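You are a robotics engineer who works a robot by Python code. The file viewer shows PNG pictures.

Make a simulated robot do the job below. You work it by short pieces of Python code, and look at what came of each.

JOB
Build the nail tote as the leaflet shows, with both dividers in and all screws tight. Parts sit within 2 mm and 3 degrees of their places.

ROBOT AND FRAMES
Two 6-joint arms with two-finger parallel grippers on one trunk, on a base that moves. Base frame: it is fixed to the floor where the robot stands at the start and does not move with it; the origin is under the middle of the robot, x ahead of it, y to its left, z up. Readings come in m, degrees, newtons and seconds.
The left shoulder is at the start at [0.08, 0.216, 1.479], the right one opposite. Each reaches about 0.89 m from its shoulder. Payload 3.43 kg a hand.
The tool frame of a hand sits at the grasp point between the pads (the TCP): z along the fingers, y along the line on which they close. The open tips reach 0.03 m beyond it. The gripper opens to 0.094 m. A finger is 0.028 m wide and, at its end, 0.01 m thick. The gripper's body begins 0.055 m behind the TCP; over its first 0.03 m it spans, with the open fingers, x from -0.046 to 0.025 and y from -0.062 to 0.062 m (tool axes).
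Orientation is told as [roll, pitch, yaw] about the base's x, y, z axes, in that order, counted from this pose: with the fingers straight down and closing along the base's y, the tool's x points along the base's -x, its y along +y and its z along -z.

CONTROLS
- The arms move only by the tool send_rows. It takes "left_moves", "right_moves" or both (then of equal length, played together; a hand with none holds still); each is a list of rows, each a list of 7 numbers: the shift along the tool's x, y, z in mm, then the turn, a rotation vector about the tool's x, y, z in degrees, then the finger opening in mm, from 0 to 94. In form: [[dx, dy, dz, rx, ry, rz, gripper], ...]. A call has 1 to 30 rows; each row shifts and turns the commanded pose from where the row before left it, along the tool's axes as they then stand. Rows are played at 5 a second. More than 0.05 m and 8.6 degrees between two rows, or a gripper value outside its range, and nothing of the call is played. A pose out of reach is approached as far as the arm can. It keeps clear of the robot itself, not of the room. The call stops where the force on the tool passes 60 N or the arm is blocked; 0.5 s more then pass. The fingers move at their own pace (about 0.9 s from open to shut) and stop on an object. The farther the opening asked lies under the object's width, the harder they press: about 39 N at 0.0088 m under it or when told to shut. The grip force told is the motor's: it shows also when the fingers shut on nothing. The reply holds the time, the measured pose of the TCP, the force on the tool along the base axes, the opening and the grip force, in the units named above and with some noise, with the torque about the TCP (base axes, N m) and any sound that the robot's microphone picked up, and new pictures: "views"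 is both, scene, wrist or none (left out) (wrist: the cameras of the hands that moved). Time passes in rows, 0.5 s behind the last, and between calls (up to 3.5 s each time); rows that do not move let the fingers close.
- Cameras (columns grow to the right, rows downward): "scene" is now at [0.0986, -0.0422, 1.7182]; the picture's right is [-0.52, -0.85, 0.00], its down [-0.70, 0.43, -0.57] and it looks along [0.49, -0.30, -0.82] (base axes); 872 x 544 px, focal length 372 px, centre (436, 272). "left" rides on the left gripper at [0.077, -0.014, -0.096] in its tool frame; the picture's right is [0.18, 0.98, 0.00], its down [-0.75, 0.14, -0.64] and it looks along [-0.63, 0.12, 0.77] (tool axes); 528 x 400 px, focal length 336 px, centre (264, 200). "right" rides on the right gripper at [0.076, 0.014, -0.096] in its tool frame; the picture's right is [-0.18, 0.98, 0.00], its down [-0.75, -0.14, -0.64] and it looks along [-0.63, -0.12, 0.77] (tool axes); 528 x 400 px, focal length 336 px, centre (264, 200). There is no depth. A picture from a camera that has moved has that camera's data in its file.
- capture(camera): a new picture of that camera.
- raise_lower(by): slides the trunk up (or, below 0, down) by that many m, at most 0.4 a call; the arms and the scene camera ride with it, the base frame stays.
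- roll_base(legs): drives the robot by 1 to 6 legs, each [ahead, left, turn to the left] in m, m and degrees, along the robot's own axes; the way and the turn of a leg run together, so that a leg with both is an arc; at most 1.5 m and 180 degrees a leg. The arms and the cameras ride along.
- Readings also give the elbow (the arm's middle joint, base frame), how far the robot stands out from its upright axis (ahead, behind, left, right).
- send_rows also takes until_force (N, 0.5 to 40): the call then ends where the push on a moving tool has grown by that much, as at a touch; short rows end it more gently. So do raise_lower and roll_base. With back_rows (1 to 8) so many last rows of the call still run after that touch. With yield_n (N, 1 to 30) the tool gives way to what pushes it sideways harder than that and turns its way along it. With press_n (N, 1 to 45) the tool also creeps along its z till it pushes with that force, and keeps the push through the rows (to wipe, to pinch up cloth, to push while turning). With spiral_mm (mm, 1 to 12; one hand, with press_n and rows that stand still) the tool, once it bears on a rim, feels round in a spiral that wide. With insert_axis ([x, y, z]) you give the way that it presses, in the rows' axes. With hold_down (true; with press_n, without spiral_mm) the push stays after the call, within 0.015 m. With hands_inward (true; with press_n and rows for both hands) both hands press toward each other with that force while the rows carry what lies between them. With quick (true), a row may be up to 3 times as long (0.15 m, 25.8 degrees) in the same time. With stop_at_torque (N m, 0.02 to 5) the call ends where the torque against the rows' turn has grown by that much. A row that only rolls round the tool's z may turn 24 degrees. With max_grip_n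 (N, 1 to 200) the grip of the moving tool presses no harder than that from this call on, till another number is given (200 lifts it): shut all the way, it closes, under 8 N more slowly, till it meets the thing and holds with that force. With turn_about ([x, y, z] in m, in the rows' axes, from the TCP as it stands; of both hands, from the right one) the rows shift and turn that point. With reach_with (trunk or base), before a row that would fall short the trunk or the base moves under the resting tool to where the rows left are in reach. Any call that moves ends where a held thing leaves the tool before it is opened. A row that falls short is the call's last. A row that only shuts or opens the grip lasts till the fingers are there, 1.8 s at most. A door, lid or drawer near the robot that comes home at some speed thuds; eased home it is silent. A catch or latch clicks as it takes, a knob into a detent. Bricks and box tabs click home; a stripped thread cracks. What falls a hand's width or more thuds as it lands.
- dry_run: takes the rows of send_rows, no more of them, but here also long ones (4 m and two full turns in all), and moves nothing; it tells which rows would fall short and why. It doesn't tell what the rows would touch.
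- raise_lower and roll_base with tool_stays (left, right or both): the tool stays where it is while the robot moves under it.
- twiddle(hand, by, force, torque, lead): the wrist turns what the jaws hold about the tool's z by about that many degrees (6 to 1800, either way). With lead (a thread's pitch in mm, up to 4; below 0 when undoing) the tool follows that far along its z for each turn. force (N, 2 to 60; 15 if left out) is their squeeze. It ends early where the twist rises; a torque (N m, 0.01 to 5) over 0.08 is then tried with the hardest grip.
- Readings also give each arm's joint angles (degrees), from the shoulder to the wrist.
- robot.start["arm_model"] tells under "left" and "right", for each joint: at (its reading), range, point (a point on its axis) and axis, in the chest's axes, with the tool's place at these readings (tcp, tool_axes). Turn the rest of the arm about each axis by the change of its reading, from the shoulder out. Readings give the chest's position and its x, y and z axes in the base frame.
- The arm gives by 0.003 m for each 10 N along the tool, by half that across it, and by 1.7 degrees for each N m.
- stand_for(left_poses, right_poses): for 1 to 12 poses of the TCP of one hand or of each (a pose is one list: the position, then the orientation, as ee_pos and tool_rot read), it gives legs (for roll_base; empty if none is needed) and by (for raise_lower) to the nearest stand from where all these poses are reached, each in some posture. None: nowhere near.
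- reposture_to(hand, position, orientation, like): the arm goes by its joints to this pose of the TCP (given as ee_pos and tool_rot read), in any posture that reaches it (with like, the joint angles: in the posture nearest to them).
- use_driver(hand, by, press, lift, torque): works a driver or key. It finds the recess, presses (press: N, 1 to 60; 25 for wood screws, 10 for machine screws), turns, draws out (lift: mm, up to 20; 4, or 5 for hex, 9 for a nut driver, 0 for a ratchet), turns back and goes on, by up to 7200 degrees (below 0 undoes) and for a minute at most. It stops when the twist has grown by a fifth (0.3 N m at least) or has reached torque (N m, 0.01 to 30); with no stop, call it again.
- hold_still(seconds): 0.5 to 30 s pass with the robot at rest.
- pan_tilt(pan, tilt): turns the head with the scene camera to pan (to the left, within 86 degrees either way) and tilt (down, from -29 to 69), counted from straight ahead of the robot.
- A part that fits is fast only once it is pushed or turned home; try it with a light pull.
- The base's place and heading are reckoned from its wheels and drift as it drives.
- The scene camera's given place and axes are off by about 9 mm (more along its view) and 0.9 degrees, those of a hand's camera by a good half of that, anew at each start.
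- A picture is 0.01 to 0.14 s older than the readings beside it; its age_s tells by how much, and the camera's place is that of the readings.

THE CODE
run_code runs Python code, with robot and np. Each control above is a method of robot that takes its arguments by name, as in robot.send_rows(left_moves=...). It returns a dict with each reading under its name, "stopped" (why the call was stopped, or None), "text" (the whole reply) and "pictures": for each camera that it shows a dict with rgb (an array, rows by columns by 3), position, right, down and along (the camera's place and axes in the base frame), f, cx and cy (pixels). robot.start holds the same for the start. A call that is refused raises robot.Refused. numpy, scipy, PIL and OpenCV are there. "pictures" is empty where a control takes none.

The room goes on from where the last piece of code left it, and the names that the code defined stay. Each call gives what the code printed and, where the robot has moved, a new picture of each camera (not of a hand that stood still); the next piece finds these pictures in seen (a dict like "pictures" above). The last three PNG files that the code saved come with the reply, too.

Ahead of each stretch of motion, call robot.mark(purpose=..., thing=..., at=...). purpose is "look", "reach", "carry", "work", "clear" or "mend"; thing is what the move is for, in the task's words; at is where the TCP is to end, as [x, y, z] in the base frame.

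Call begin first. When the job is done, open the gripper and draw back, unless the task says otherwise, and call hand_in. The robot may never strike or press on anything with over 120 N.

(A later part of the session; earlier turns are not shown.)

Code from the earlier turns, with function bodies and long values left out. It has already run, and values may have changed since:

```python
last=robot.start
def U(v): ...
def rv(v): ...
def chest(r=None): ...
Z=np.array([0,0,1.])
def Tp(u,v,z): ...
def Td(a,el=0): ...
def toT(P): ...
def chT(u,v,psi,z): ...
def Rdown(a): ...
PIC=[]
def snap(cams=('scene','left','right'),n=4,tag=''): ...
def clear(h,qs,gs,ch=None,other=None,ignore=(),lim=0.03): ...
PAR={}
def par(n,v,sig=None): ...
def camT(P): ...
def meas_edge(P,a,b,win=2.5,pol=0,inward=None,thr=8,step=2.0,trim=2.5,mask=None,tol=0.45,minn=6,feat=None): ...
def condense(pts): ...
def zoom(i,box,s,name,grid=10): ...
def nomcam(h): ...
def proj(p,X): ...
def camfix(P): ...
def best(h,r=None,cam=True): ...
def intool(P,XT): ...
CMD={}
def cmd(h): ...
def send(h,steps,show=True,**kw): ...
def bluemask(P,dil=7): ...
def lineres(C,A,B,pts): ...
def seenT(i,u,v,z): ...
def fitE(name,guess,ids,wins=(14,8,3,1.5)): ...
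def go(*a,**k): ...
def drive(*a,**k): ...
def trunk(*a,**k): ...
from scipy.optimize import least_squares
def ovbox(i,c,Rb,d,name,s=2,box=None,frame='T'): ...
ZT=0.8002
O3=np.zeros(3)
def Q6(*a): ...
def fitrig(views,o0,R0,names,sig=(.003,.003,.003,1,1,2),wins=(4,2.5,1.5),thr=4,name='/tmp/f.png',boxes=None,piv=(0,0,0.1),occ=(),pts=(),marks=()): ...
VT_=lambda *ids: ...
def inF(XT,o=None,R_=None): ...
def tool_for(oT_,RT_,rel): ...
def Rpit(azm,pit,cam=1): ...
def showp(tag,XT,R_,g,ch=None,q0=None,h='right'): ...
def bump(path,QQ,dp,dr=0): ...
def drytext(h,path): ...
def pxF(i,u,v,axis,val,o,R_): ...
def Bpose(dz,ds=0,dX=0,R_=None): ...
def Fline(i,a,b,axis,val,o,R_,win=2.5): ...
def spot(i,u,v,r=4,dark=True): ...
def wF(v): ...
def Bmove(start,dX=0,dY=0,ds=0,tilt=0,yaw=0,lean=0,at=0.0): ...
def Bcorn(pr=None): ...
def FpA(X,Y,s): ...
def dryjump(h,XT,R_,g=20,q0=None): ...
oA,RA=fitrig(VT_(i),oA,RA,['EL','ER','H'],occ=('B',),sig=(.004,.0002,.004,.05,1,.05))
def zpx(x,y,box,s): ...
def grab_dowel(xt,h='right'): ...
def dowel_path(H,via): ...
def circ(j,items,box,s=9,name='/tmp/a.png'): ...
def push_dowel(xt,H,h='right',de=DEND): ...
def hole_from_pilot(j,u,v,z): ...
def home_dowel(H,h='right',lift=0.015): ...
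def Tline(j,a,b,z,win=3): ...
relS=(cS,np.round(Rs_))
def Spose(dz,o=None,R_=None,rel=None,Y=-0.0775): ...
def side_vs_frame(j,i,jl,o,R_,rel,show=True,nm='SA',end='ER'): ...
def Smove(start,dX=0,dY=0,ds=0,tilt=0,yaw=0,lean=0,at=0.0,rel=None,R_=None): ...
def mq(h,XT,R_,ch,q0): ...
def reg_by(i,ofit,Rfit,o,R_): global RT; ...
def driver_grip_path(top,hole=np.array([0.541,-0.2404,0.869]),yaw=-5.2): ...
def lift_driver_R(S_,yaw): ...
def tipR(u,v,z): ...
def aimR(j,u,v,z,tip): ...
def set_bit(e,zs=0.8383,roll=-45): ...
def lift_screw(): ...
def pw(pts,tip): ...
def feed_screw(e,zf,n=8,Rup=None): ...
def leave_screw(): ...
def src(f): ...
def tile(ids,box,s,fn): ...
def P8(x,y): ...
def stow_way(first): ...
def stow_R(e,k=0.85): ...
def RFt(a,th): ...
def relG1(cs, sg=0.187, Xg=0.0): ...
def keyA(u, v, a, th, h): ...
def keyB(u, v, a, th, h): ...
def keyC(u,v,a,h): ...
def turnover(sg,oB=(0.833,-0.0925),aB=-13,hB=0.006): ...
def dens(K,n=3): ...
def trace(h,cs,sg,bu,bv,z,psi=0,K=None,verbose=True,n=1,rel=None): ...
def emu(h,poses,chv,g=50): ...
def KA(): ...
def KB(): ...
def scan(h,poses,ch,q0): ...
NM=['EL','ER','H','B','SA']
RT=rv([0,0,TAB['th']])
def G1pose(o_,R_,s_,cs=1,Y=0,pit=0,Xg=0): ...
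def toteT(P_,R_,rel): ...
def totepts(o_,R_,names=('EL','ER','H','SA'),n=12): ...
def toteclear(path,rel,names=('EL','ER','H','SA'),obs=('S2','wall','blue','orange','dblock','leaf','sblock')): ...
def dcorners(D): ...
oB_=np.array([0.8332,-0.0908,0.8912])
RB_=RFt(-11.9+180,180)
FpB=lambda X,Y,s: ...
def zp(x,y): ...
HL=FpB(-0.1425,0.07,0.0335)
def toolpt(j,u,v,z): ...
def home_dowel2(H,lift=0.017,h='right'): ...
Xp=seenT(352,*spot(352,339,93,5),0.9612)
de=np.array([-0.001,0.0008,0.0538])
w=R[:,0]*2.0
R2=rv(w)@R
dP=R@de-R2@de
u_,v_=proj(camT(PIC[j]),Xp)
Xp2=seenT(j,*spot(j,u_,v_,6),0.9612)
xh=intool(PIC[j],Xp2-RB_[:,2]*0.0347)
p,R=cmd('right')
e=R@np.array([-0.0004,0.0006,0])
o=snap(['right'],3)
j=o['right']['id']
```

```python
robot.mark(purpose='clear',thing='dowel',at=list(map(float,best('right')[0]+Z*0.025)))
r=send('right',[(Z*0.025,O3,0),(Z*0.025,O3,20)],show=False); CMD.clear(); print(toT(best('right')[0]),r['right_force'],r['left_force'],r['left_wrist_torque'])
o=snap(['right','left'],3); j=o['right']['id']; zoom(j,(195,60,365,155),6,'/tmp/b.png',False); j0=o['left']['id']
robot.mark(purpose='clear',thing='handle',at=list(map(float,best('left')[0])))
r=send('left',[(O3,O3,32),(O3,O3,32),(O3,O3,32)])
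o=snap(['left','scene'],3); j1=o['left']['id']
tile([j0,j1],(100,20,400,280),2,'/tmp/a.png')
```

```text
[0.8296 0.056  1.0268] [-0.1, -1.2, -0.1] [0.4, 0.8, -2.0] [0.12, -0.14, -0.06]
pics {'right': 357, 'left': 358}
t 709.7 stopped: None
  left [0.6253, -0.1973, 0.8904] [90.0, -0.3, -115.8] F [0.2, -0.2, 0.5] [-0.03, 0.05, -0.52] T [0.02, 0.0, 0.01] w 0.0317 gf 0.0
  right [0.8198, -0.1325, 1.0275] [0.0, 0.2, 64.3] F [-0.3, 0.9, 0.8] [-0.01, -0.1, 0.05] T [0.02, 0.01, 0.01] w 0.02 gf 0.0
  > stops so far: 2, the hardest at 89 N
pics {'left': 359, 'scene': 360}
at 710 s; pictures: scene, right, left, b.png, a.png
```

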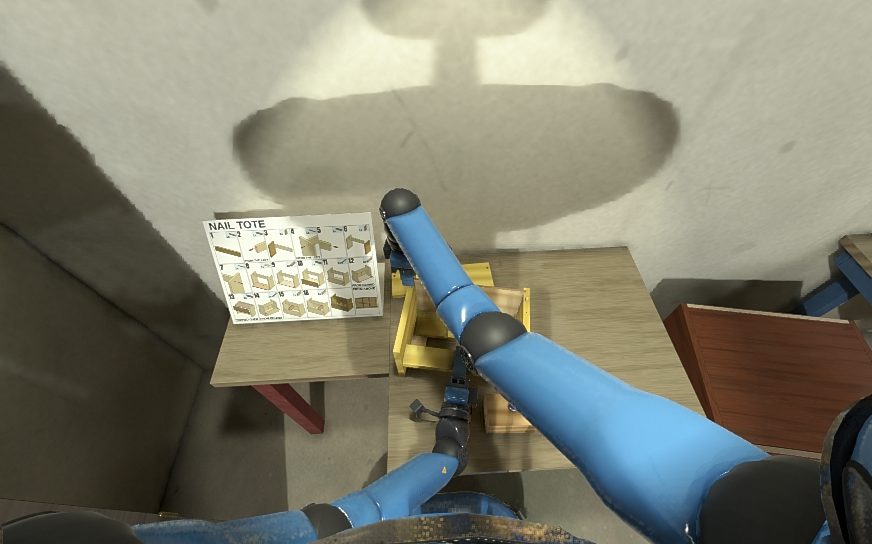

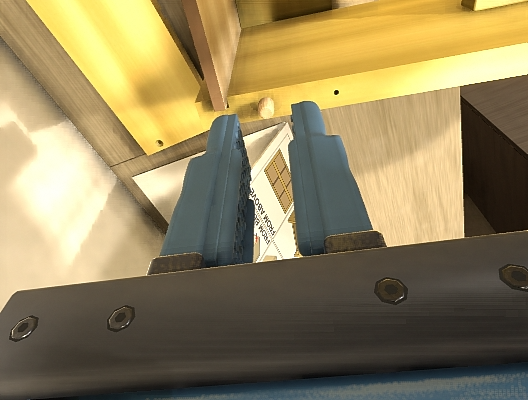

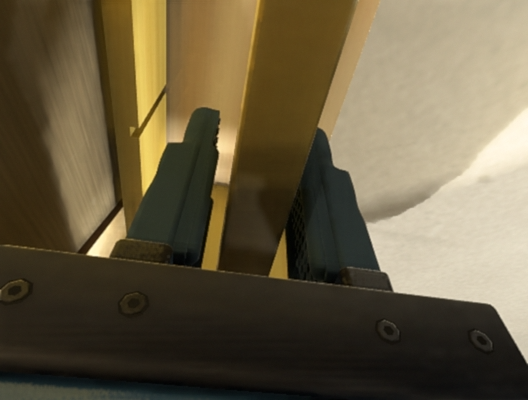

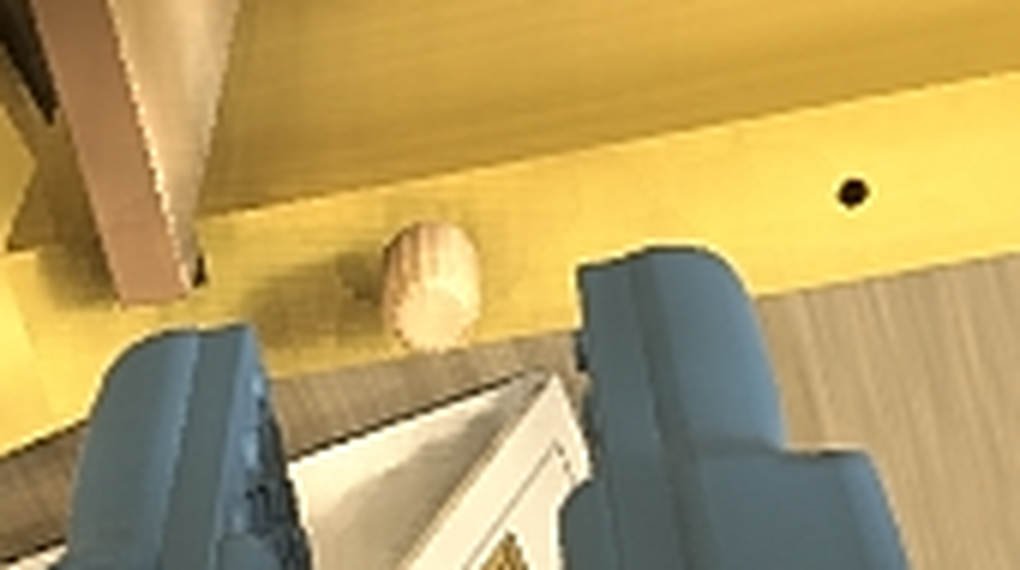

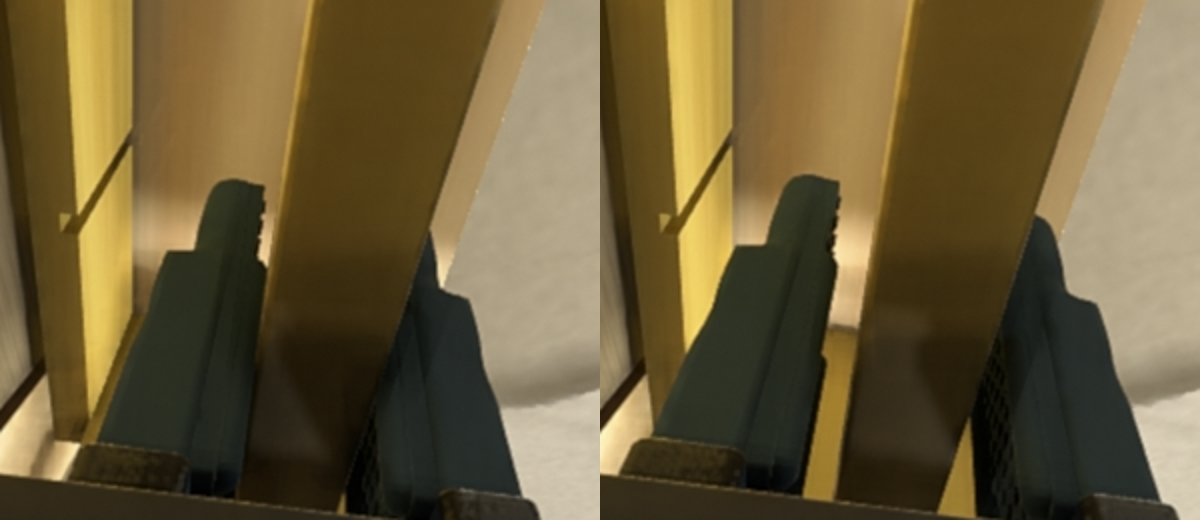

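```python
for P in PIC[262:296]:
    rd=P['read']; print(P['id'],P['cam'],rd['t'],P['stand'],'L',rd['left_ee_pos'],rd['left_grip_width'],'R',rd['right_ee_pos'],rd['right_tool_rot'],rd['right_grip_width'],rd['chest position'][2])
print(relS)
```

```text
262 left 527.6 13 L [0.7943, 0.0949, 0.8586] 0.0911 R [0.7028, -0.3939, 1.0048] [0.2, 0.1, 62.3] 0.0064 1.5003
263 right 527.6 13 L [0.7943, 0.0949, 0.8586] 0.0911 R [0.7028, -0.3939, 1.0048] [0.2, 0.1, 62.3] 0.0064 1.5003
264 right 529.5 13 L [0.7955, 0.0952, 0.8588] 0.0911 R [0.7073, -0.3994, 0.9963] [0.0, 0.2, 62.4] 0.0064 1.5018
265 right 530.3 13 L [0.7951, 0.0954, 0.859] 0.0911 R [0.7031, -0.3961, 0.9973] [-0.1, 0.3, 62.2] 0.0064 1.501
266 right 531.9 13 L [0.7947, 0.0938, 0.8594] 0.0911 R [0.7036, -0.3981, 0.9877] [-0.4, 0.1, 62.3] 0.0064 1.5013
267 scene 539.0 13 L [0.7951, 0.0948, 0.8512] 0.094 R [0.6773, -0.4171, 1.0304] [0.1, 0.1, 62.4] 0.0661 1.4998
268 left 539.0 13 L [0.7951, 0.0948, 0.8512] 0.094 R [0.6773, -0.4171, 1.0304] [0.1, 0.1, 62.4] 0.0661 1.4998
269 right 539.0 13 L [0.7951, 0.0948, 0.8512] 0.094 R [0.6773, -0.4171, 1.0304] [0.1, 0.1, 62.4] 0.0661 1.4998
270 left 541.4 13 L [0.7967, 0.0942, 0.8311] 0.0895 R [0.6774, -0.417, 1.0301] [0.1, 0.1, 62.4] 0.0661 1.4998
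271 scene 541.4 13 L [0.7967, 0.0942, 0.8311] 0.0895 R [0.6774, -0.417, 1.0301] [0.1, 0.1, 62.4] 0.0661 1.4998
272 scene 547.8 13 L [0.7651, -0.2689, 0.9883] 0.0895 R [0.6775, -0.4167, 1.0292] [0.1, 0.1, 62.4] 0.0661 1.5008
273 left 547.8 13 L [0.7651, -0.2689, 0.9883] 0.0895 R [0.6775, -0.4167, 1.0292] [0.1, 0.1, 62.4] 0.0661 1.5008
274 right 547.8 13 L [0.7651, -0.2689, 0.9883] 0.0895 R [0.6775, -0.4167, 1.0292] [0.1, 0.1, 62.4] 0.0661 1.5008
275 scene 548.4 13 L [0.7621, -0.265, 0.9872] 0.0895 R [0.6774, -0.4163, 1.0295] [0.1, 0.1, 62.4] 0.0661 1.5008
276 left 548.4 13 L [0.7621, -0.265, 0.9872] 0.0895 R [0.6774, -0.4163, 1.0295] [0.1, 0.1, 62.4] 0.0661 1.5008
277 right 548.4 13 L [0.7621, -0.265, 0.9872] 0.0895 R [0.6774, -0.4163, 1.0295] [0.1, 0.1, 62.4] 0.0661 1.5008
278 scene 550.4 13 L [0.7642, -0.2666, 0.9788] 0.0895 R [0.6751, -0.415, 1.031] [0.0, 0.2, 62.4] 0.0661 1.5011
279 left 550.4 13 L [0.7642, -0.2666, 0.9788] 0.0895 R [0.6751, -0.415, 1.031] [0.0, 0.2, 62.4] 0.0661 1.5011
280 right 550.4 13 L [0.7642, -0.2666, 0.9788] 0.0895 R [0.6751, -0.415, 1.031] [0.0, 0.2, 62.4] 0.0661 1.5011
281 scene 552.7 13 L [0.7639, -0.2661, 0.964] 0.0895 R [0.6724, -0.4141, 1.0344] [-0.1, 0.1, 62.3] 0.0661 1.5014
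282 left 552.7 13 L [0.7639, -0.2661, 0.964] 0.0895 R [0.6724, -0.4141, 1.0344] [-0.1, 0.1, 62.3] 0.0661 1.5014
283 right 552.7 13 L [0.7639, -0.2661, 0.964] 0.0895 R [0.6724, -0.4141, 1.0344] [-0.1, 0.1, 62.3] 0.0661 1.5014
284 scene 558.0 13 L [0.8314, -0.1454, 0.9986] 0.0 R [0.6773, -0.4165, 1.0307] [0.2, 0.1, 62.4] 0.0661 1.5
285 left 558.0 13 L [0.8314, -0.1454, 0.9986] 0.0 R [0.6773, -0.4165, 1.0307] [0.2, 0.1, 62.4] 0.0661 1.5
286 right 558.0 13 L [0.8314, -0.1454, 0.9986] 0.0 R [0.6773, -0.4165, 1.0307] [0.2, 0.1, 62.4] 0.0661 1.5
287 scene 563.8 14 L [0.7155, 0.0429, 1.0397] 0.0 R [0.6814, -0.416, 1.0309] [0.1, 0.1, 62.6] 0.0661 1.4999
288 left 563.8 14 L [0.7155, 0.0429, 1.0397] 0.0 R [0.6814, -0.416, 1.0309] [0.1, 0.1, 62.6] 0.0661 1.4999
289 right 563.8 14 L [0.7155, 0.0429, 1.0397] 0.0 R [0.6814, -0.416, 1.0309] [0.1, 0.1, 62.6] 0.0661 1.4999
290 scene 566.9 14 L [0.7273, -0.0828, 0.9855] 0.0 R [0.4654, -0.3533, 1.0706] [-3.1, -8.7, -18.5] 0.0661 1.4999
291 left 566.9 14 L [0.7273, -0.0828, 0.9855] 0.0 R [0.4654, -0.3533, 1.0706] [-3.1, -8.7, -18.5] 0.0661 1.4999
292 right 566.9 14 L [0.7273, -0.0828, 0.9855] 0.0 R [0.4654, -0.3533, 1.0706] [-3.1, -8.7, -18.5] 0.0661 1.4999
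293 right 571.2 14 L [0.7272, -0.0841, 0.9766] 0.0 R [0.4724, -0.3539, 0.9731] [1.2, -1.2, -18.7] 0.0601 1.5009
294 right 572.7 14 L [0.7273, -0.0842, 0.9766] 0.0 R [0.4692, -0.3528, 0.9714] [1.1, -1.0, -18.8] 0.0462 1.5009
295 scene 572.7 14 L [0.7273, -0.0842, 0.9766] 0.0 R [0.4692, -0.3528, 0.9714] [1.1, -1.0, -18.8] 0.0462 1.5009
(array([0.0001, 0.    , 0.0232]), array([[ 1., -0., -0.],
       [-0., -0., -1.],
       [ 0.,  1., -0.]]))
at 710 s; pictures: none, as the robot has not moved
```

```python
tile([274,277,280],(0,0,528,400),1,'/tmp/a.png')
tile([273,276,279],(0,0,528,400),1,'/tmp/b.png')
C=camT(PIC[277]); print(inF(C['position'],oA,RA), RA.T@C['along'])
```

```text
[-0.2432 -0.2494  0.0599] [ 0.6276  0.7688 -0.1225]
at 710 s; pictures: a.png, b.png
```

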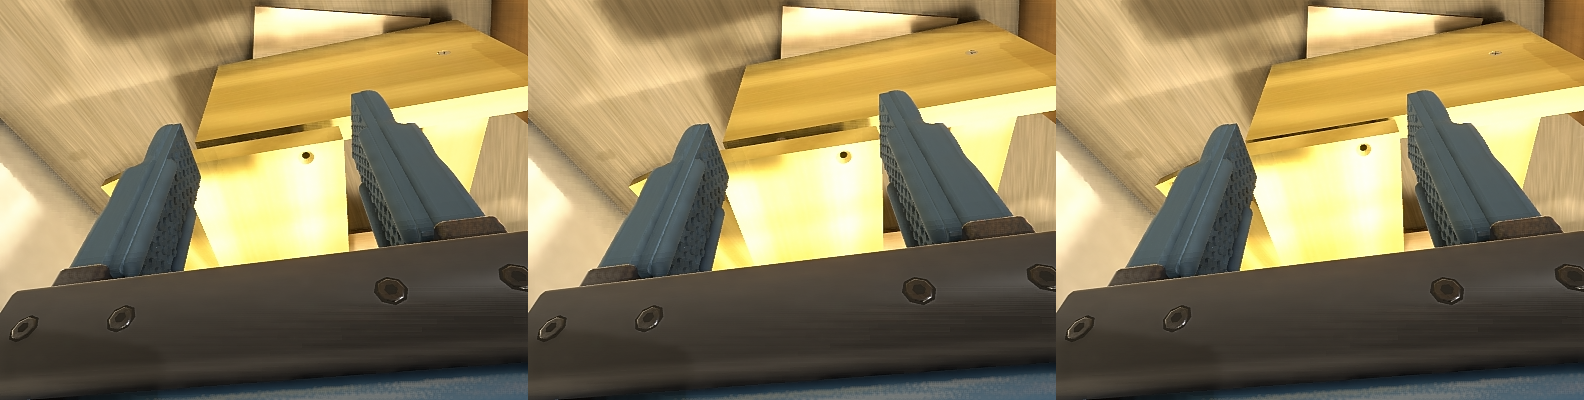

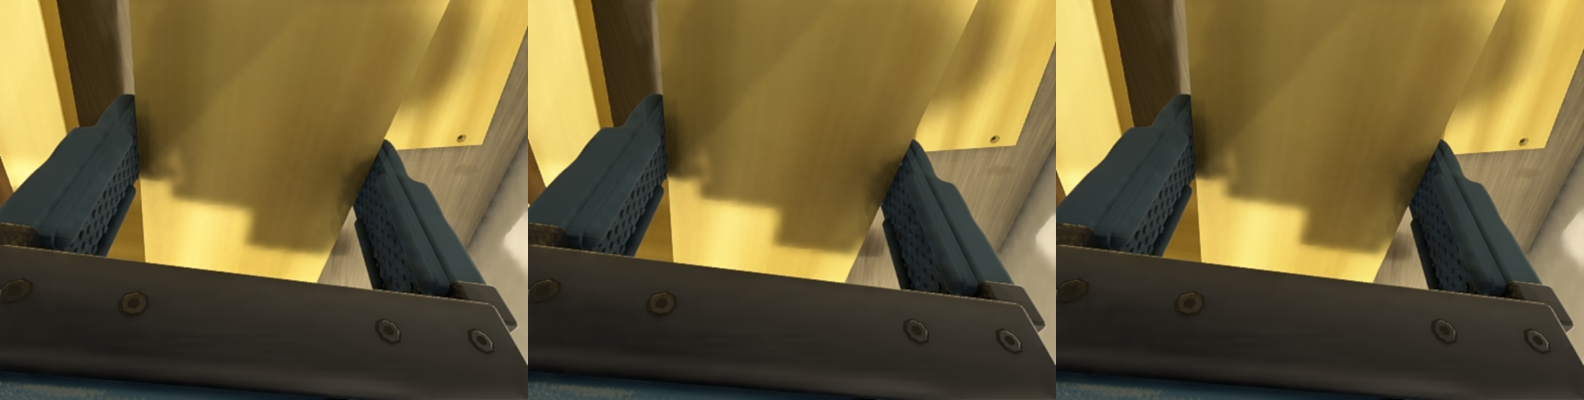

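```python
CMD.clear()
B2=np.array([0.245,0.14,1.275]); c0=toT(chest()[0]); dB=B2-c0; print(dB)
S2c=np.array([PAR['S2'][0],PAR['S2'][1],ZT+0.0075]); print(PAR['S2'])
aS=PAR['S2'][2]+180
RPk=np.array([S2c[0]-0.004,S2c[1],0.868])
LPk=np.array([0.655,0.245,0.875]); RLk=Rpit(-15,55,1)
WL=[G1pose(oB_,RB_,0.212,-1,Y=0.0)+(52,),G1pose(oB_,RB_,0.238,-1,Y=0.004,pit=3)+(56,),G1pose(oB_,RB_,0.255,-1,Y=0.032,pit=18)+(56,),(Tp(0.585,0.02,0.995),Rpit(-14,38,1),70),(Tp(*(LPk-dB)),RLk,86)]
WR=[(Tp(0.86,-0.02,1.05),Rdown(83),50),(Tp(*(RPk-dB)),Rdown(aS),86)]
p=go(left=WL,right=WR,dry=True,speed=0.7,blend=0.45)
for P_,R_,g in p['left'][:9]: print([(inF(toT(P_+R_@[0,sg*g/2000,0.03]),oB_,RB_)*1000).round(0).tolist() for sg in (1,-1)])
ch=chT(*B2[:2],0,B2[2]); qR=np.array(last['right_joint angles']); qL=np.array([-40,10,0,90,-20,-70,-50.])
showp('L park',LPk,RLk,86,ch,qL,'left'); showp('R hover',RPk,Rdown(aS),94,ch,qR); showp('R grip',[S2c[0],S2c[1],0.831],Rdown(aS),94,ch,qR)
ch=chT(*B2[:2],0,1.5); cS=FpB(0,0.0775,0.045)
q1=showp('R place',cS+[0,0,0.035],Rdown(-101.9),90,ch,np.array([0,30,0,70,0,-100,100.])); showp('R seat',cS+[0,0,0.008],Rdown(-101.9),90,ch,q1)
LW=FpB(-0.195,0.145,0.055); RLW=Rdown(-101.9); q2=showp('L watch',LW,RLW,86,ch,qL,'left'); print(LW,clear('left',[q2],[86],ch,other=[(q1,90)],lim=0.08))
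```

```text
[ 0.0394  0.1182 -0.1905]
[  0.9558  -0.0319 -88.5624]
left rows 13 min margin 11.3 max step 14.2 end [-20. -16.   0. 136.  -3. -85. -85.]
right rows 13 min margin 14.9 max step 2.9 end [ -4.  52.   0.  43.   0. -95. -87.]
  near: {'table': (0.028, 'body', 0), 'dblock': (0.021, 'body', 0), 'f_H': (0.006, 'fingerb', 0)}
left hand would fall short: row 1, 2, 4 (row 1: the arm would meet the robot's body; short by 0.005 m and 0.0 degrees; another posture of the arm reaches the last pose; with reach_with the robot looks for a place from which the rows are in reach)
[[-0.0, 20.0, 167.0], [-0.0, -21.0, 167.0]]
[[-0.0, 29.0, 197.0], [0.0, -25.0, 199.0]]
[[-0.0, 37.0, 210.0], [-0.0, -19.0, 217.0]]
[[0.0, 44.0, 214.0], [0.0, -11.0, 227.0]]
[[-4.0, 53.0, 218.0], [-4.0, -1.0, 236.0]]
[[-18.0, 70.0, 219.0], [-18.0, 15.0, 243.0]]
[[-33.0, 87.0, 219.0], [-34.0, 32.0, 251.0]]
[[-48.0, 105.0, 220.0], [-50.0, 49.0, 259.0]]
[[-72.0, 122.0, 218.0], [-74.0, 67.0, 265.0]]
L park (array([-20., -16., 136.,  -3., -85., -85.]), 11, {})
R hover (array([ -4.,  52.,  43.,  -0., -95., -87.]), 20, {'table': (0.038, 'finger', 0), 'wall': (0.025, 'fingerb', 0), 'S2': (0.023, 'finger', 0)})
R grip (array([ -4.,  55.,  30.,  -0., -85., -87.]), 28, {'table': (0.001, 'finger', 0), 'wall': (0.021, 'fingerb', 0), 'S2': (0.002, 'finger', 0), 'f_B': (0.036, 'fore', 0)})
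R place (array([   1.,   18.,   86.,   -0., -104.,  101.]), 11, {'f_B': (0.016, 'finger', 0)})
R seat (array([  1.,  18.,  82.,  -0., -99., 101.]), 16, {'f_B': (0.012, 'finger', 0)})
L watch (array([ -26.,   34.,   66.,    0., -100.,  -76.]), 15, {'leaf': (0.025, 'finger', 0)})
[0.8196 0.1114 1.0362] {'leaf': (0.025, 'finger', 0), 'f_ER': (0.056, 'finger', 0), 'f_B': (0.059, 'finger', 0), 'arm': (0.041, 'body-cam', 0)}
at 710 s; pictures: scene
```

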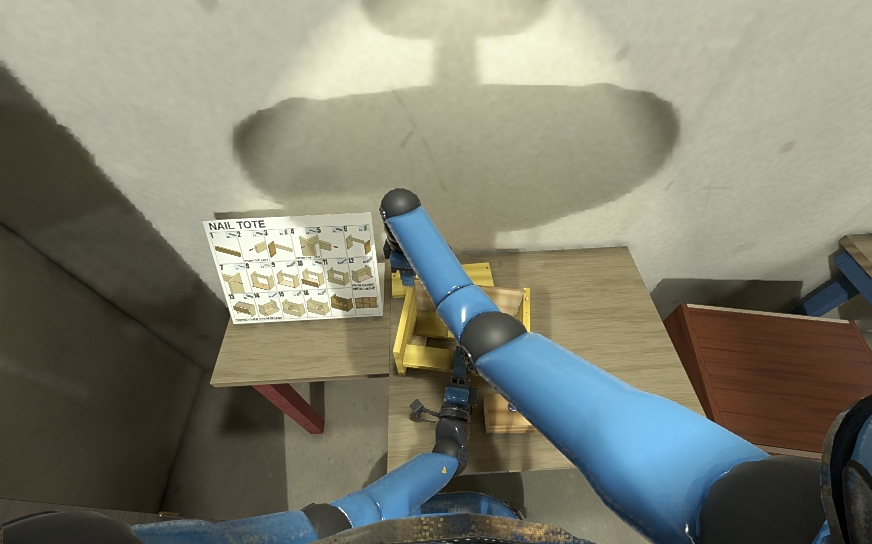

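```python
def G1y(o_,R_,s_,cs,Y,pit,yaw,Xg=0):
    P_,Rt_=tool_for(o_,R_,relG1(cs,s_,Xg)); Rt_=rv(Z*yaw)@Rt_; ax=U(np.cross(Z,Rt_[:,2])); return P_+RT@R_[:,1]*Y, rv(ax*pit)@Rt_
for y1,y2,y3 in ((-8,-16,-20),(-12,-22,-24)):
    WL=[G1y(oB_,RB_,0.19,-1,0,0,y1,-0.004)+(54,),G1y(oB_,RB_,0.212,-1,0.001,2,y2,-0.012)+(58,),G1y(oB_,RB_,0.24,-1,0.005,6,y3,-0.02)+(60,),G1y(oB_,RB_,0.26,-1,0.034,20,y3,-0.028)+(60,),(Tp(0.585,0.03,0.995),Rpit(-25,40,1),70),(Tp(*(LPk-dB)),Rpit(-25,55,1),86)]
    p=go(left=WL,right=WR,dry=True,speed=0.7,blend=0.4)
    for P_,R_,g in p['left'][:10]: print([(inF(toT(P_+R_@[x_,sg*g/2000,0.03]),oB_,RB_)*1000).round(0).tolist() for sg,x_ in ((1,0.014),(-1,0.014),(-1,-0.014))])
```

```text
left rows 15 min margin 11.5 max step 41.1 end [-15. -16.   0. 136.   6. -85. -98.]
right rows 15 min margin 14.8 max step 2.5 end [ -4.  52.   0.  43.   0. -95. -87.]
  near: {'table': (0.028, 'body', 0), 'dblock': (0.025, 'body', 0), 'f_H': (0.006, 'fingerb', 0)}
every row is in reach
[[-14.0, 20.0, 155.0], [-14.0, -21.0, 156.0], [14.0, -21.0, 157.0]]
[[-14.0, 27.0, 161.0], [-14.0, -27.0, 161.0], [13.0, -27.0, 166.0]]
[[-16.0, 29.0, 174.0], [-17.0, -28.0, 175.0], [11.0, -28.0, 182.0]]
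[[-20.0, 31.0, 195.0], [-22.0, -28.0, 199.0], [5.0, -28.0, 208.0]]
[[-23.0, 37.0, 208.0], [-27.0, -22.0, 218.0], [-1.0, -22.0, 227.0]]
[[-26.0, 45.0, 214.0], [-31.0, -13.0, 229.0], [-5.0, -13.0, 238.0]]
[[-30.0, 55.0, 219.0], [-37.0, -2.0, 239.0], [-11.0, -2.0, 248.0]]
[[-40.0, 70.0, 219.0], [-49.0, 13.0, 246.0], [-22.0, 13.0, 254.0]]
[[-51.0, 85.0, 219.0], [-61.0, 29.0, 252.0], [-34.0, 29.0, 260.0]]
[[-62.0, 101.0, 220.0], [-72.0, 46.0, 259.0], [-45.0, 46.0, 266.0]]
left rows 16 min margin 1.0 max step 67.4 end [-15. -16.   0. 136.   6. -85. -98.]
joint jump left
right rows 16 min margin 14.8 max step 2.3 end [ -4.  52.   0.  43.   0. -95. -87.]
  near: {'table': (0.027, 'body', 0), 'dblock': (0.024, 'body', 0), 'f_H': (0.005, 'fingerb', 0)}
left hand would fall short: row 8, 9 (row 8: the arm can't take that pose from this posture; short by 0.014 m and 5.0 degrees; another posture of the arm reaches the last pose; with reach_with the robot looks for a place from which the rows are in reach)
[[-14.0, 18.0, 155.0], [-13.0, -19.0, 155.0], [15.0, -19.0, 156.0]]
[[-12.0, 24.0, 157.0], [-12.0, -24.0, 157.0], [15.0, -24.0, 161.0]]
[[-12.0, 27.0, 162.0], [-12.0, -27.0, 163.0], [15.0, -27.0, 170.0]]
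[[-13.0, 29.0, 174.0], [-14.0, -29.0, 175.0], [13.0, -29.0, 185.0]]
[[-18.0, 32.0, 198.0], [-20.0, -28.0, 203.0], [6.0, -28.0, 214.0]]
[[-21.0, 39.0, 209.0], [-26.0, -20.0, 219.0], [-0.0, -20.0, 231.0]]
[[-24.0, 47.0, 215.0], [-30.0, -11.0, 231.0], [-5.0, -11.0, 242.0]]
[[-29.0, 57.0, 219.0], [-38.0, 1.0, 240.0], [-12.0, 1.0, 251.0]]
[[-40.0, 72.0, 219.0], [-49.0, 15.0, 246.0], [-23.0, 16.0, 256.0]]
[[-51.0, 86.0, 219.0], [-61.0, 30.0, 252.0], [-34.0, 31.0, 261.0]]
at 710 s; pictures: scene
```

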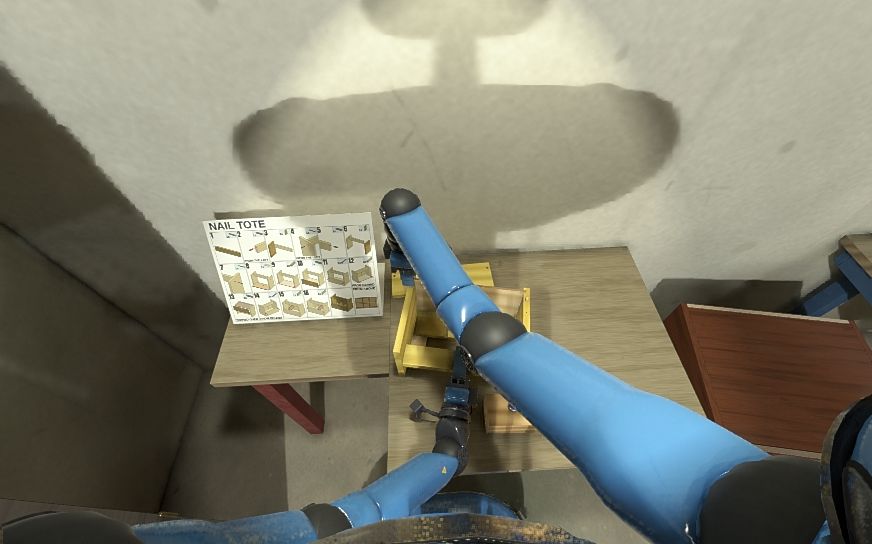

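```python
for y1,y2,y3,y4 in ((-5,-9,-11,-6),(-6,-11,-13,-8),(-7,-13,-15,-9)):
    WL=[G1y(oB_,RB_,0.19,-1,0,0,y1,-0.003)+(54,),G1y(oB_,RB_,0.212,-1,0.001,2,y2,-0.008)+(58,),G1y(oB_,RB_,0.24,-1,0.006,7,y3,-0.014)+(60,),G1y(oB_,RB_,0.26,-1,0.036,22,y4,-0.022)+(60,),(Tp(0.59,0.03,0.995),Rpit(-15,42,1),70),(Tp(*(LPk-dB)),RLk,86)]
    p=go(left=WL,right=WR,dry=True,speed=0.65,blend=0.4)
```

```text
left rows 15 min margin 11.3 max step 16.6 end [-20. -16.   0. 136.  -3. -85. -85.]
right rows 15 min margin 14.8 max step 2.5 end [ -4.  52.   0.  43.   0. -95. -87.]
  near: {'table': (0.028, 'body', 0), 'dblock': (0.023, 'body', 0), 'f_H': (0.006, 'fingerb', 0)}
every row is in reach
left rows 15 min margin 11.3 max step 18.5 end [-20. -16.   0. 136.  -3. -85. -85.]
right rows 15 min margin 14.8 max step 2.5 end [ -4.  52.   0.  43.   0. -95. -87.]
  near: {'table': (0.028, 'body', 0), 'dblock': (0.024, 'body', 0), 'f_H': (0.006, 'fingerb', 0)}
every row is in reach
left rows 16 min margin 11.3 max step 19.0 end [-20. -16.   0. 136.  -3. -85. -85.]
right rows 16 min margin 14.8 max step 2.3 end [ -4.  52.   0.  43.   0. -95. -87.]
  near: {'table': (0.027, 'body', 0), 'dblock': (0.024, 'body', 0), 'f_H': (0.006, 'fingerb', 0)}
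every row is in reach
at 710 s; pictures: scene
```

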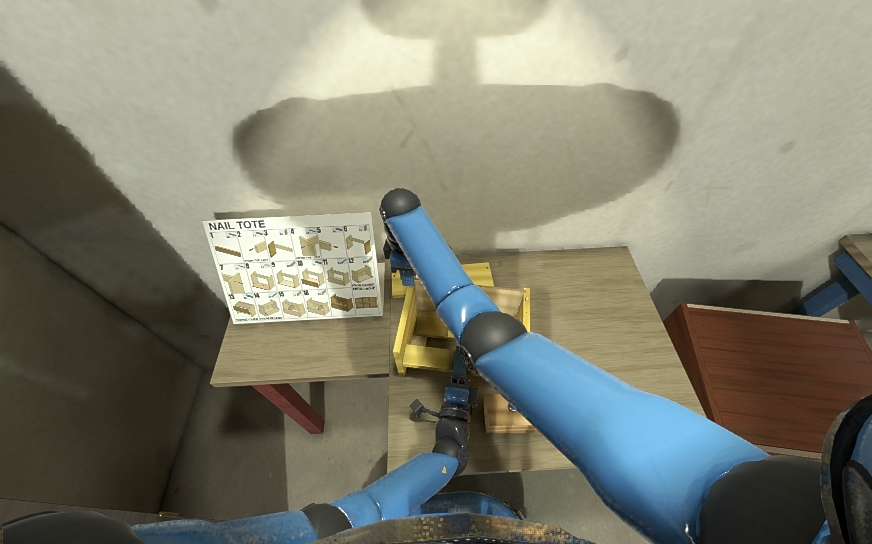

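```python
y1,y2,y3,y4=(-6,-11,-13,-8)
WL=[G1y(oB_,RB_,0.19,-1,0,0,y1,-0.003)+(58,),G1y(oB_,RB_,0.212,-1,0.001,2,y2,-0.008)+(58,),G1y(oB_,RB_,0.24,-1,0.006,7,y3,-0.014)+(60,),G1y(oB_,RB_,0.26,-1,0.036,22,y4,-0.022)+(60,),(Tp(0.59,0.03,0.995),Rpit(-15,42,1),70),(Tp(*(LPk-dB)),RLk,86)]
robot.mark(purpose='clear',thing='handle',at=list(map(float,WL[-1][0])))
r=send('left',[(O3,O3,58)],show=False); print(r['left_grip_width'])
r=go(left=WL,right=WR,speed=0.65,blend=0.4)
robot.mark(purpose='reach',thing='second side',at=list(map(float,Tp(S2c[0],S2c[1],0.831))))
r=drive(B2[0],B2[1],0)
o=snap(['scene','right'],4); i=o['scene']['id']
of,Rf=fitrig(VT_(i),oB_,RB_,NM,sig=(.008,.0007,.008,.1,1.0,.1),wins=(7,4,2.5,1.5),name='/tmp/f.png',boxes=[(400,220,660,420)])
```

```text
0.0579
left rows 15 min margin 11.4 max step 18.3 end [-20. -16.   0. 136.  -3. -85. -85.]
right rows 15 min margin 14.8 max step 2.5 end [ -4.  52.   0.  43.   0. -95. -87.]
  near: {'table': (0.028, 'body', 0), 'dblock': (0.025, 'body', 0), 'f_H': (0.015, 'fingerb', 1)}
t 715.1 stopped: None
  left [0.6307, -0.015, 1.0678] [34.9, -0.3, -118.8] F [-0.1, 0.0, -1.2]  T [0.02, 0.0, 0.01] w 0.0888 gf 0.0
  right [0.8537, -0.3545, 1.0581] [-0.2, -0.2, 77.6] F [0.5, 0.7, 0.3]  T [-0.01, -0.03, 0.0] w 0.0892 gf 0.0
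  > stops so far: 2, the hardest at 89 N
   left T [0.6167 0.1259 1.0669] err mm [ 0.9 -1.1  1.4] deg 0.22
   right T [ 0.9132 -0.1516  1.0584] err mm [ 0.5 -1.7 -0.1] deg 0.22
t 717.0 stopped: None
  left [0.694, 0.0897, 1.0663] [34.8, -0.2, -118.7] F [-0.8, 0.1, 0.4]  T [-0.04, 0.0, -0.04] w 0.0859 gf 0.0
  right [0.9177, -0.2483, 1.0576] [-0.1, 0.0, 77.7] F [-0.2, 0.0, 0.3]  T [-0.04, -0.01, 0.02] w 0.086 gf 0.0
  > stops so far: 2, the hardest at 89 N
base [0.2442 0.1396 1.4645] 0.5162374818497959
pics {'scene': 361, 'right': 362}
edges [11] rms 0.47 shift mm/deg [-2.12 -0.07 -2.4   0.02 -0.12 -0.01] +- [0.35 0.64 0.36 0.09 0.17 0.1 ]
at 717 s; pictures: scene, right, left, f.png
```

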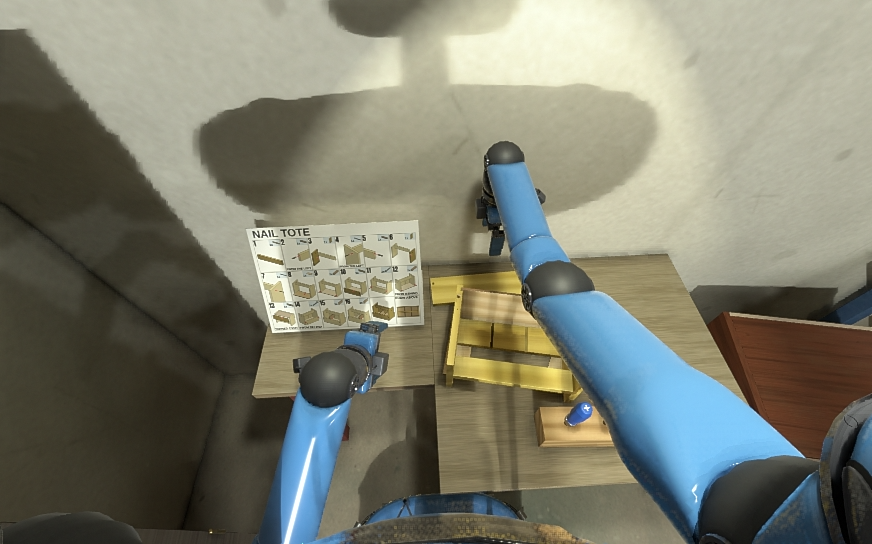

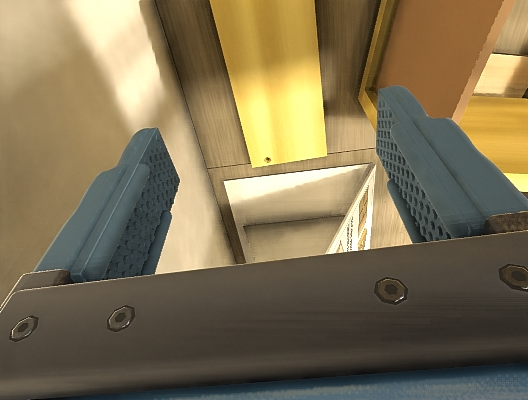

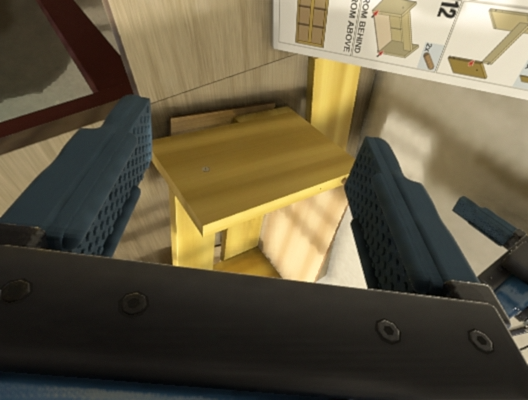

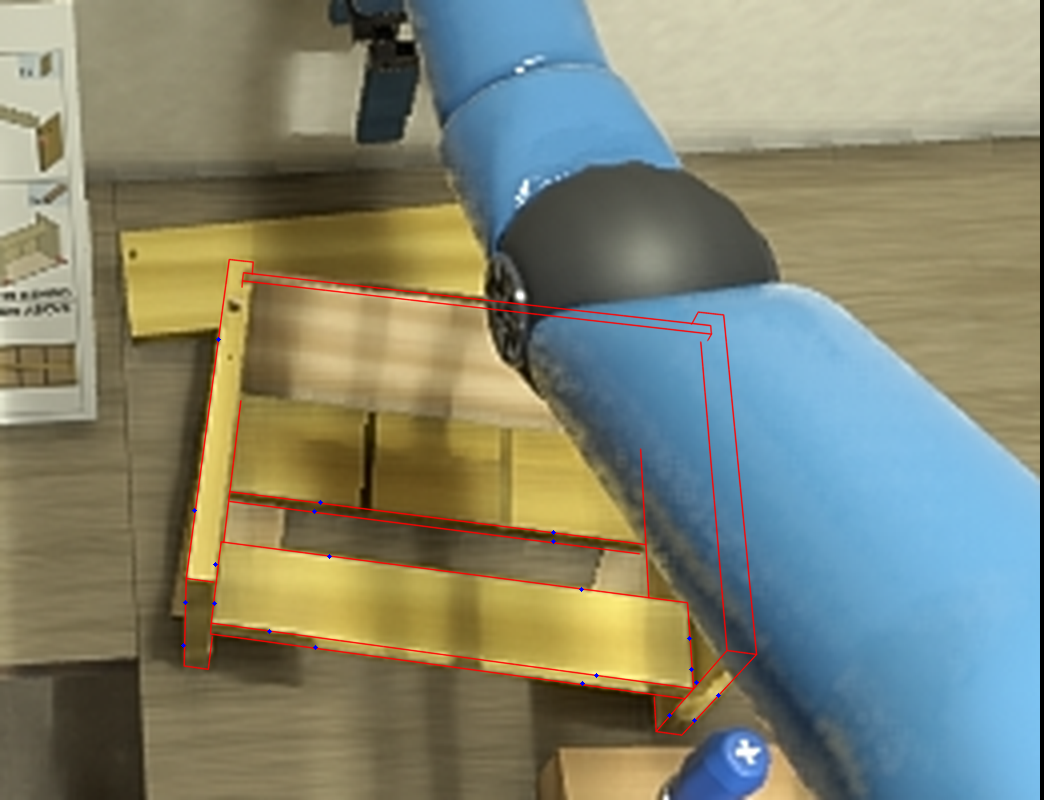

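```python
reg_by(361,of,Rf,oB_,RB_); print(toT(best('right')[0]),toT(best('left')[0]))
r=trunk(B2[2]-toT(chest()[0])[2])
r=send('right',[(O3,O3,94)],show=False)
o=snap(['right','scene'],4); j=o['right']['id']
par('Stmp',PAR['S2'],[.01,.01,3]) if 'Stmp' not in PAR else None
S2f=fitE('Stmp',PAR['S2'],[j],(10,5,3,1.5)); print(S2f,PAR['S2'],toT(best('right')[0]),last['right_grip_width'])
a=np.radians(S2f[2]); RS2=np.array([[np.cos(a),-np.sin(a),0],[np.sin(a),np.cos(a),0],[0,0,1]])
ovbox(j,np.array([S2f[0],S2f[1],ZT+0.0075]),RS2,np.array([0.3,0.09,0.015]),'/tmp/a.png',2)
```

```text
st16 [ 0.0006 -0.008   0.0162] -> [-0.0023 -0.0111  0.1328] res 0.1
[ 0.9483 -0.0348  1.0574] [0.6514 0.241  1.0657]
t 719.8 stopped: None
  left [0.6937, 0.0871, 0.8768] [34.8, -0.1, -118.7] F [0.0, -1.7, 0.8]  T [0.0, 0.03, 0.02] w 0.0859 gf 0.1
  right [0.9172, -0.2503, 0.8688] [-0.2, -0.1, 77.5] F [0.2, 0.3, 0.4]  T [0.0, -0.03, 0.03] w 0.086 gf 0.1
  > stops so far: 2, the hardest at 89 N
chest [0.2402 0.1332 1.2755]
pics {'right': 363, 'scene': 364}
rms 3.43
Stmp [  0.9513  -0.032  -88.5094] +- [0.0013 0.05   0.083 ]
[  0.9513  -0.032  -88.5094] [  0.9558  -0.0319 -88.5624] [ 0.9475 -0.0367  0.8682] 0.094
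at 721 s; pictures: scene, right, left, a.png
```

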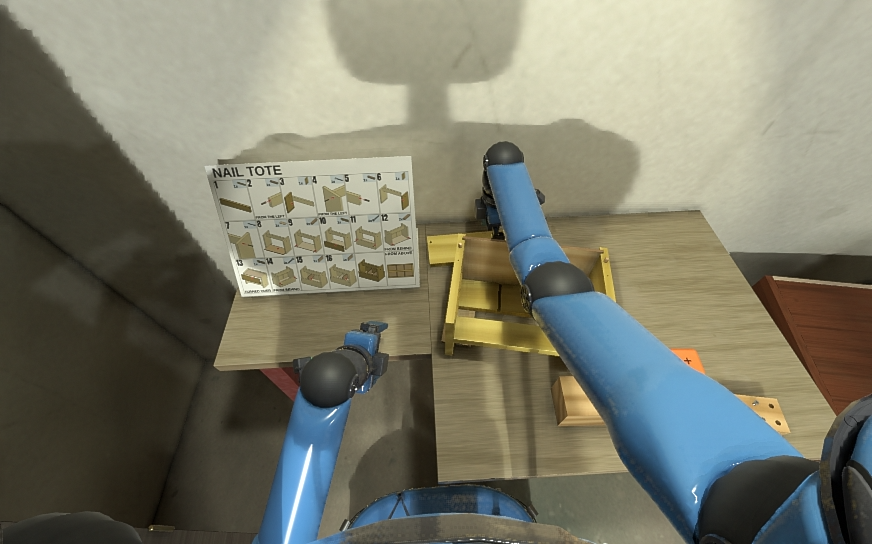

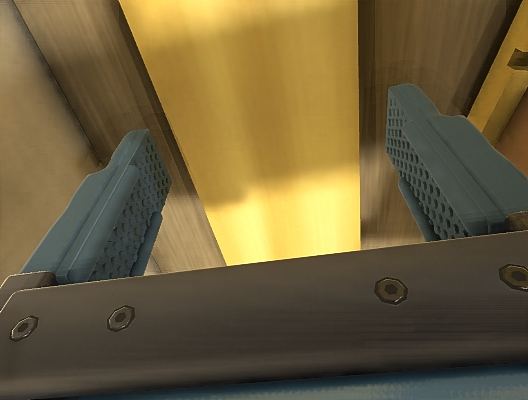

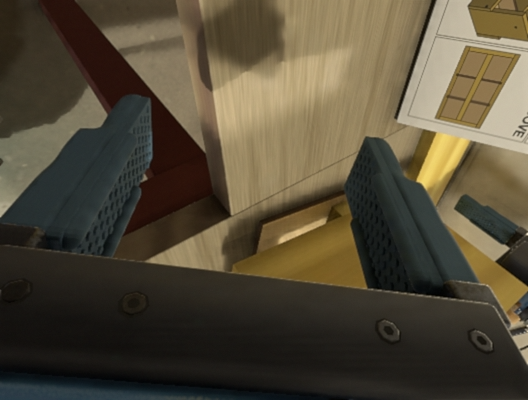

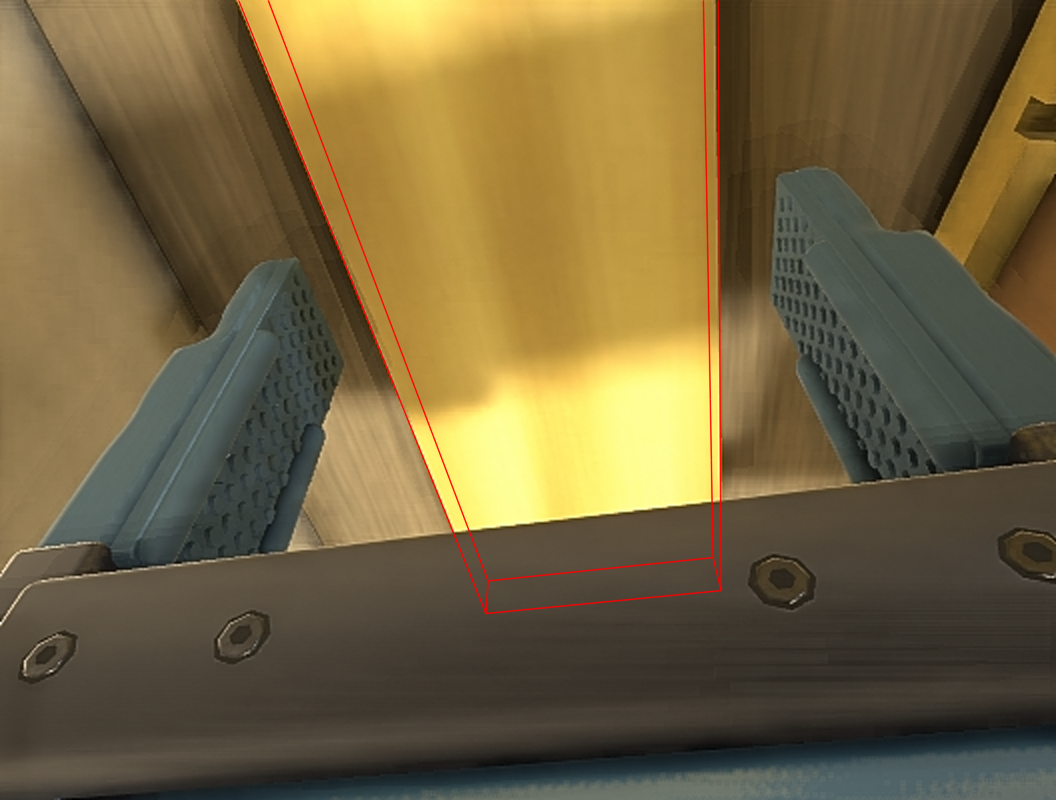

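```python
def side_in_tool(j,zg,yg,wins=(6,2.5)):
    P=PIC[j]; N=camfix(nomcam(P['cam'])); x=np.array([yg,zg,0.0]); mk=bluemask(P)
    def ends(x,sg): 
        a=np.radians(x[2]); return np.array([[xx,x[0]+sg*0.045+xx*np.tan(a),x[1]] for xx in (0.04,-0.10)])
    for w in wins:
        M=[]
        for sg in (1,-1):
            pa,pb=proj(N,ends(x,sg)); pts=meas_edge(P,pa,pb,w,0,None,4,mask=mk,step=1.5); M.append(condense(pts))
        so=least_squares(lambda x:np.concatenate([lineres(N,*ends(x,sg),m) for sg,m in zip((1,-1),M)]),x,x_scale=[.001,.001,1]); x=so.x
    print('y mm %.2f top z mm %.2f yaw %.2f'%(x[0]*1e3,x[1]*1e3,x[2]),'res',so.fun.round(2)); return x
xs=side_in_tool(363,0.053,-0.004)
print(toT(best('right')[0])[2]-0.8152)
for ids in ([362],[361],[364]): print(fitE('Stmp',[0.952,-0.032,-88.5],ids,(6,3,1.5)))
```

```text
y mm -3.34 top z mm 53.79 yaw -0.28 res [-0.02  0.02  0.02 -0.02]
0.053029785294821385
rms 1.46
Stmp [  0.952   -0.0314 -88.3146] +- [0.0002 0.0002 0.1482]
[  0.952   -0.0314 -88.3146]
rms 0.71
Stmp [  0.9515  -0.0312 -87.7761] +- [0.0006 0.0006 0.3802]
[  0.9515  -0.0312 -87.7761]
rms 0.06
Stmp [  0.9512  -0.0302 -88.059 ] +- [0.0012 0.0005 0.6656]
[  0.9512  -0.0302 -88.059 ]
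at 721 s; pictures: none, as the robot has not moved
```

```python
p,R=cmd('right'); w=R[:,2]*xs[2]*0.8
d=R@np.array([0,xs[0],0])+Td(90)*0.005
r=send('right',[(d*0.6-Z*0.011,w,94),(d*0.35-Z*0.008,O3,94),(O3,O3,94)],show=False)
o=snap(['right'],3); j=o['right']['id']; xs=side_in_tool(j,0.035,0.0); print(toT(best('right')[0]))
```

```text
pics {'right': 365}
y mm 0.74 top z mm 35.77 yaw -0.30 res [ 0.01 -0.01  0.01 -0.01]
[ 0.951  -0.0326  0.8503]
at 722 s; pictures: scene, right
```

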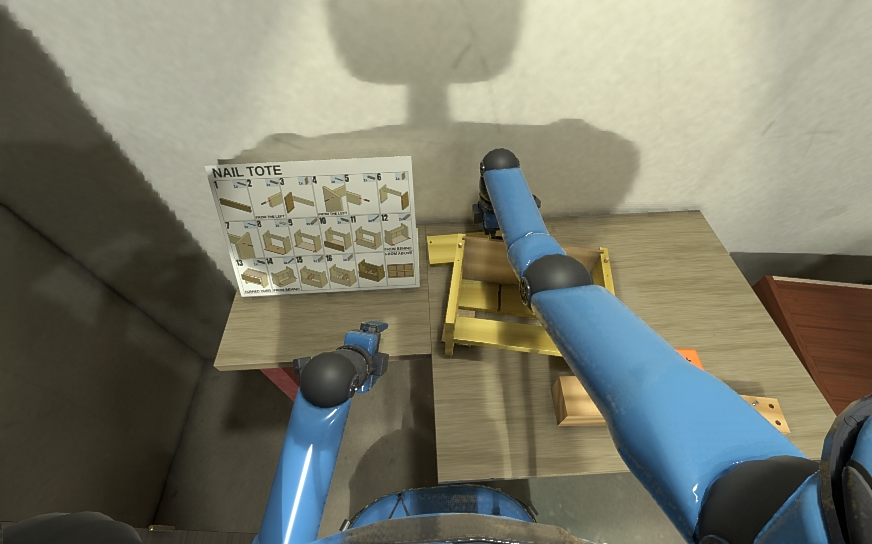

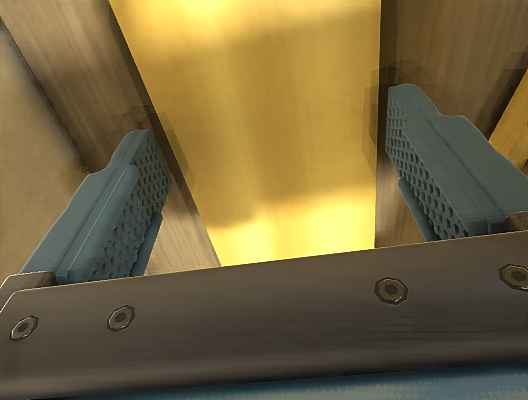

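```python
p,R=cmd('right')
r=send('right',[(R[:,1]*0.0006-Z*0.004,O3,94)]+[(-Z*0.005,O3,94)]*3,until_force=6,show=False)
print(r['stopped'],toT(best('right')[0]),r['right_force'])
if toT(best('right')[0])[2]<0.835:
    r=send('right',[(O3,O3,0)],max_grip_n=200)
o=snap(['right','scene'],4); j=o['right']['id']; xs=side_in_tool(j,0.016,0.0); print(toT(best('right')[0]))
print(fitE('Stmp',[0.952,-0.031,-88.4],[o['scene']['id']],(4,2.5,1.5)))
```

```text
None [ 0.9494 -0.0326  0.8298] [-0.2, -0.5, -0.2]
t 724.6 stopped: None
  left [0.6938, 0.087, 0.8764] [34.8, -0.1, -118.7] F [-0.9, -0.3, 0.3] [-0.03, -0.16, 0.01] T [0.0, 0.02, -0.02] w 0.0859 gf 0.1
  right [0.9193, -0.246, 0.8306] [0.0, -0.1, 77.8] F [0.7, 0.9, 0.5] [0.45, -0.19, 0.99] T [0.07, 0.08, 0.01] w 0.0897 gf 38.3
  > stops so far: 2, the hardest at 89 N
pics {'right': 366, 'scene': 367}
y mm 0.14 top z mm 15.58 yaw -0.24 res [-0.01  0.01  0.01 -0.01]
[ 0.9495 -0.0325  0.8302]
rms 0.1
Stmp [  0.9502  -0.0302 -88.3136] +- [0.0014 0.0005 0.7398]
[  0.9502  -0.0302 -88.3136]
at 725 s; pictures: scene, right
```

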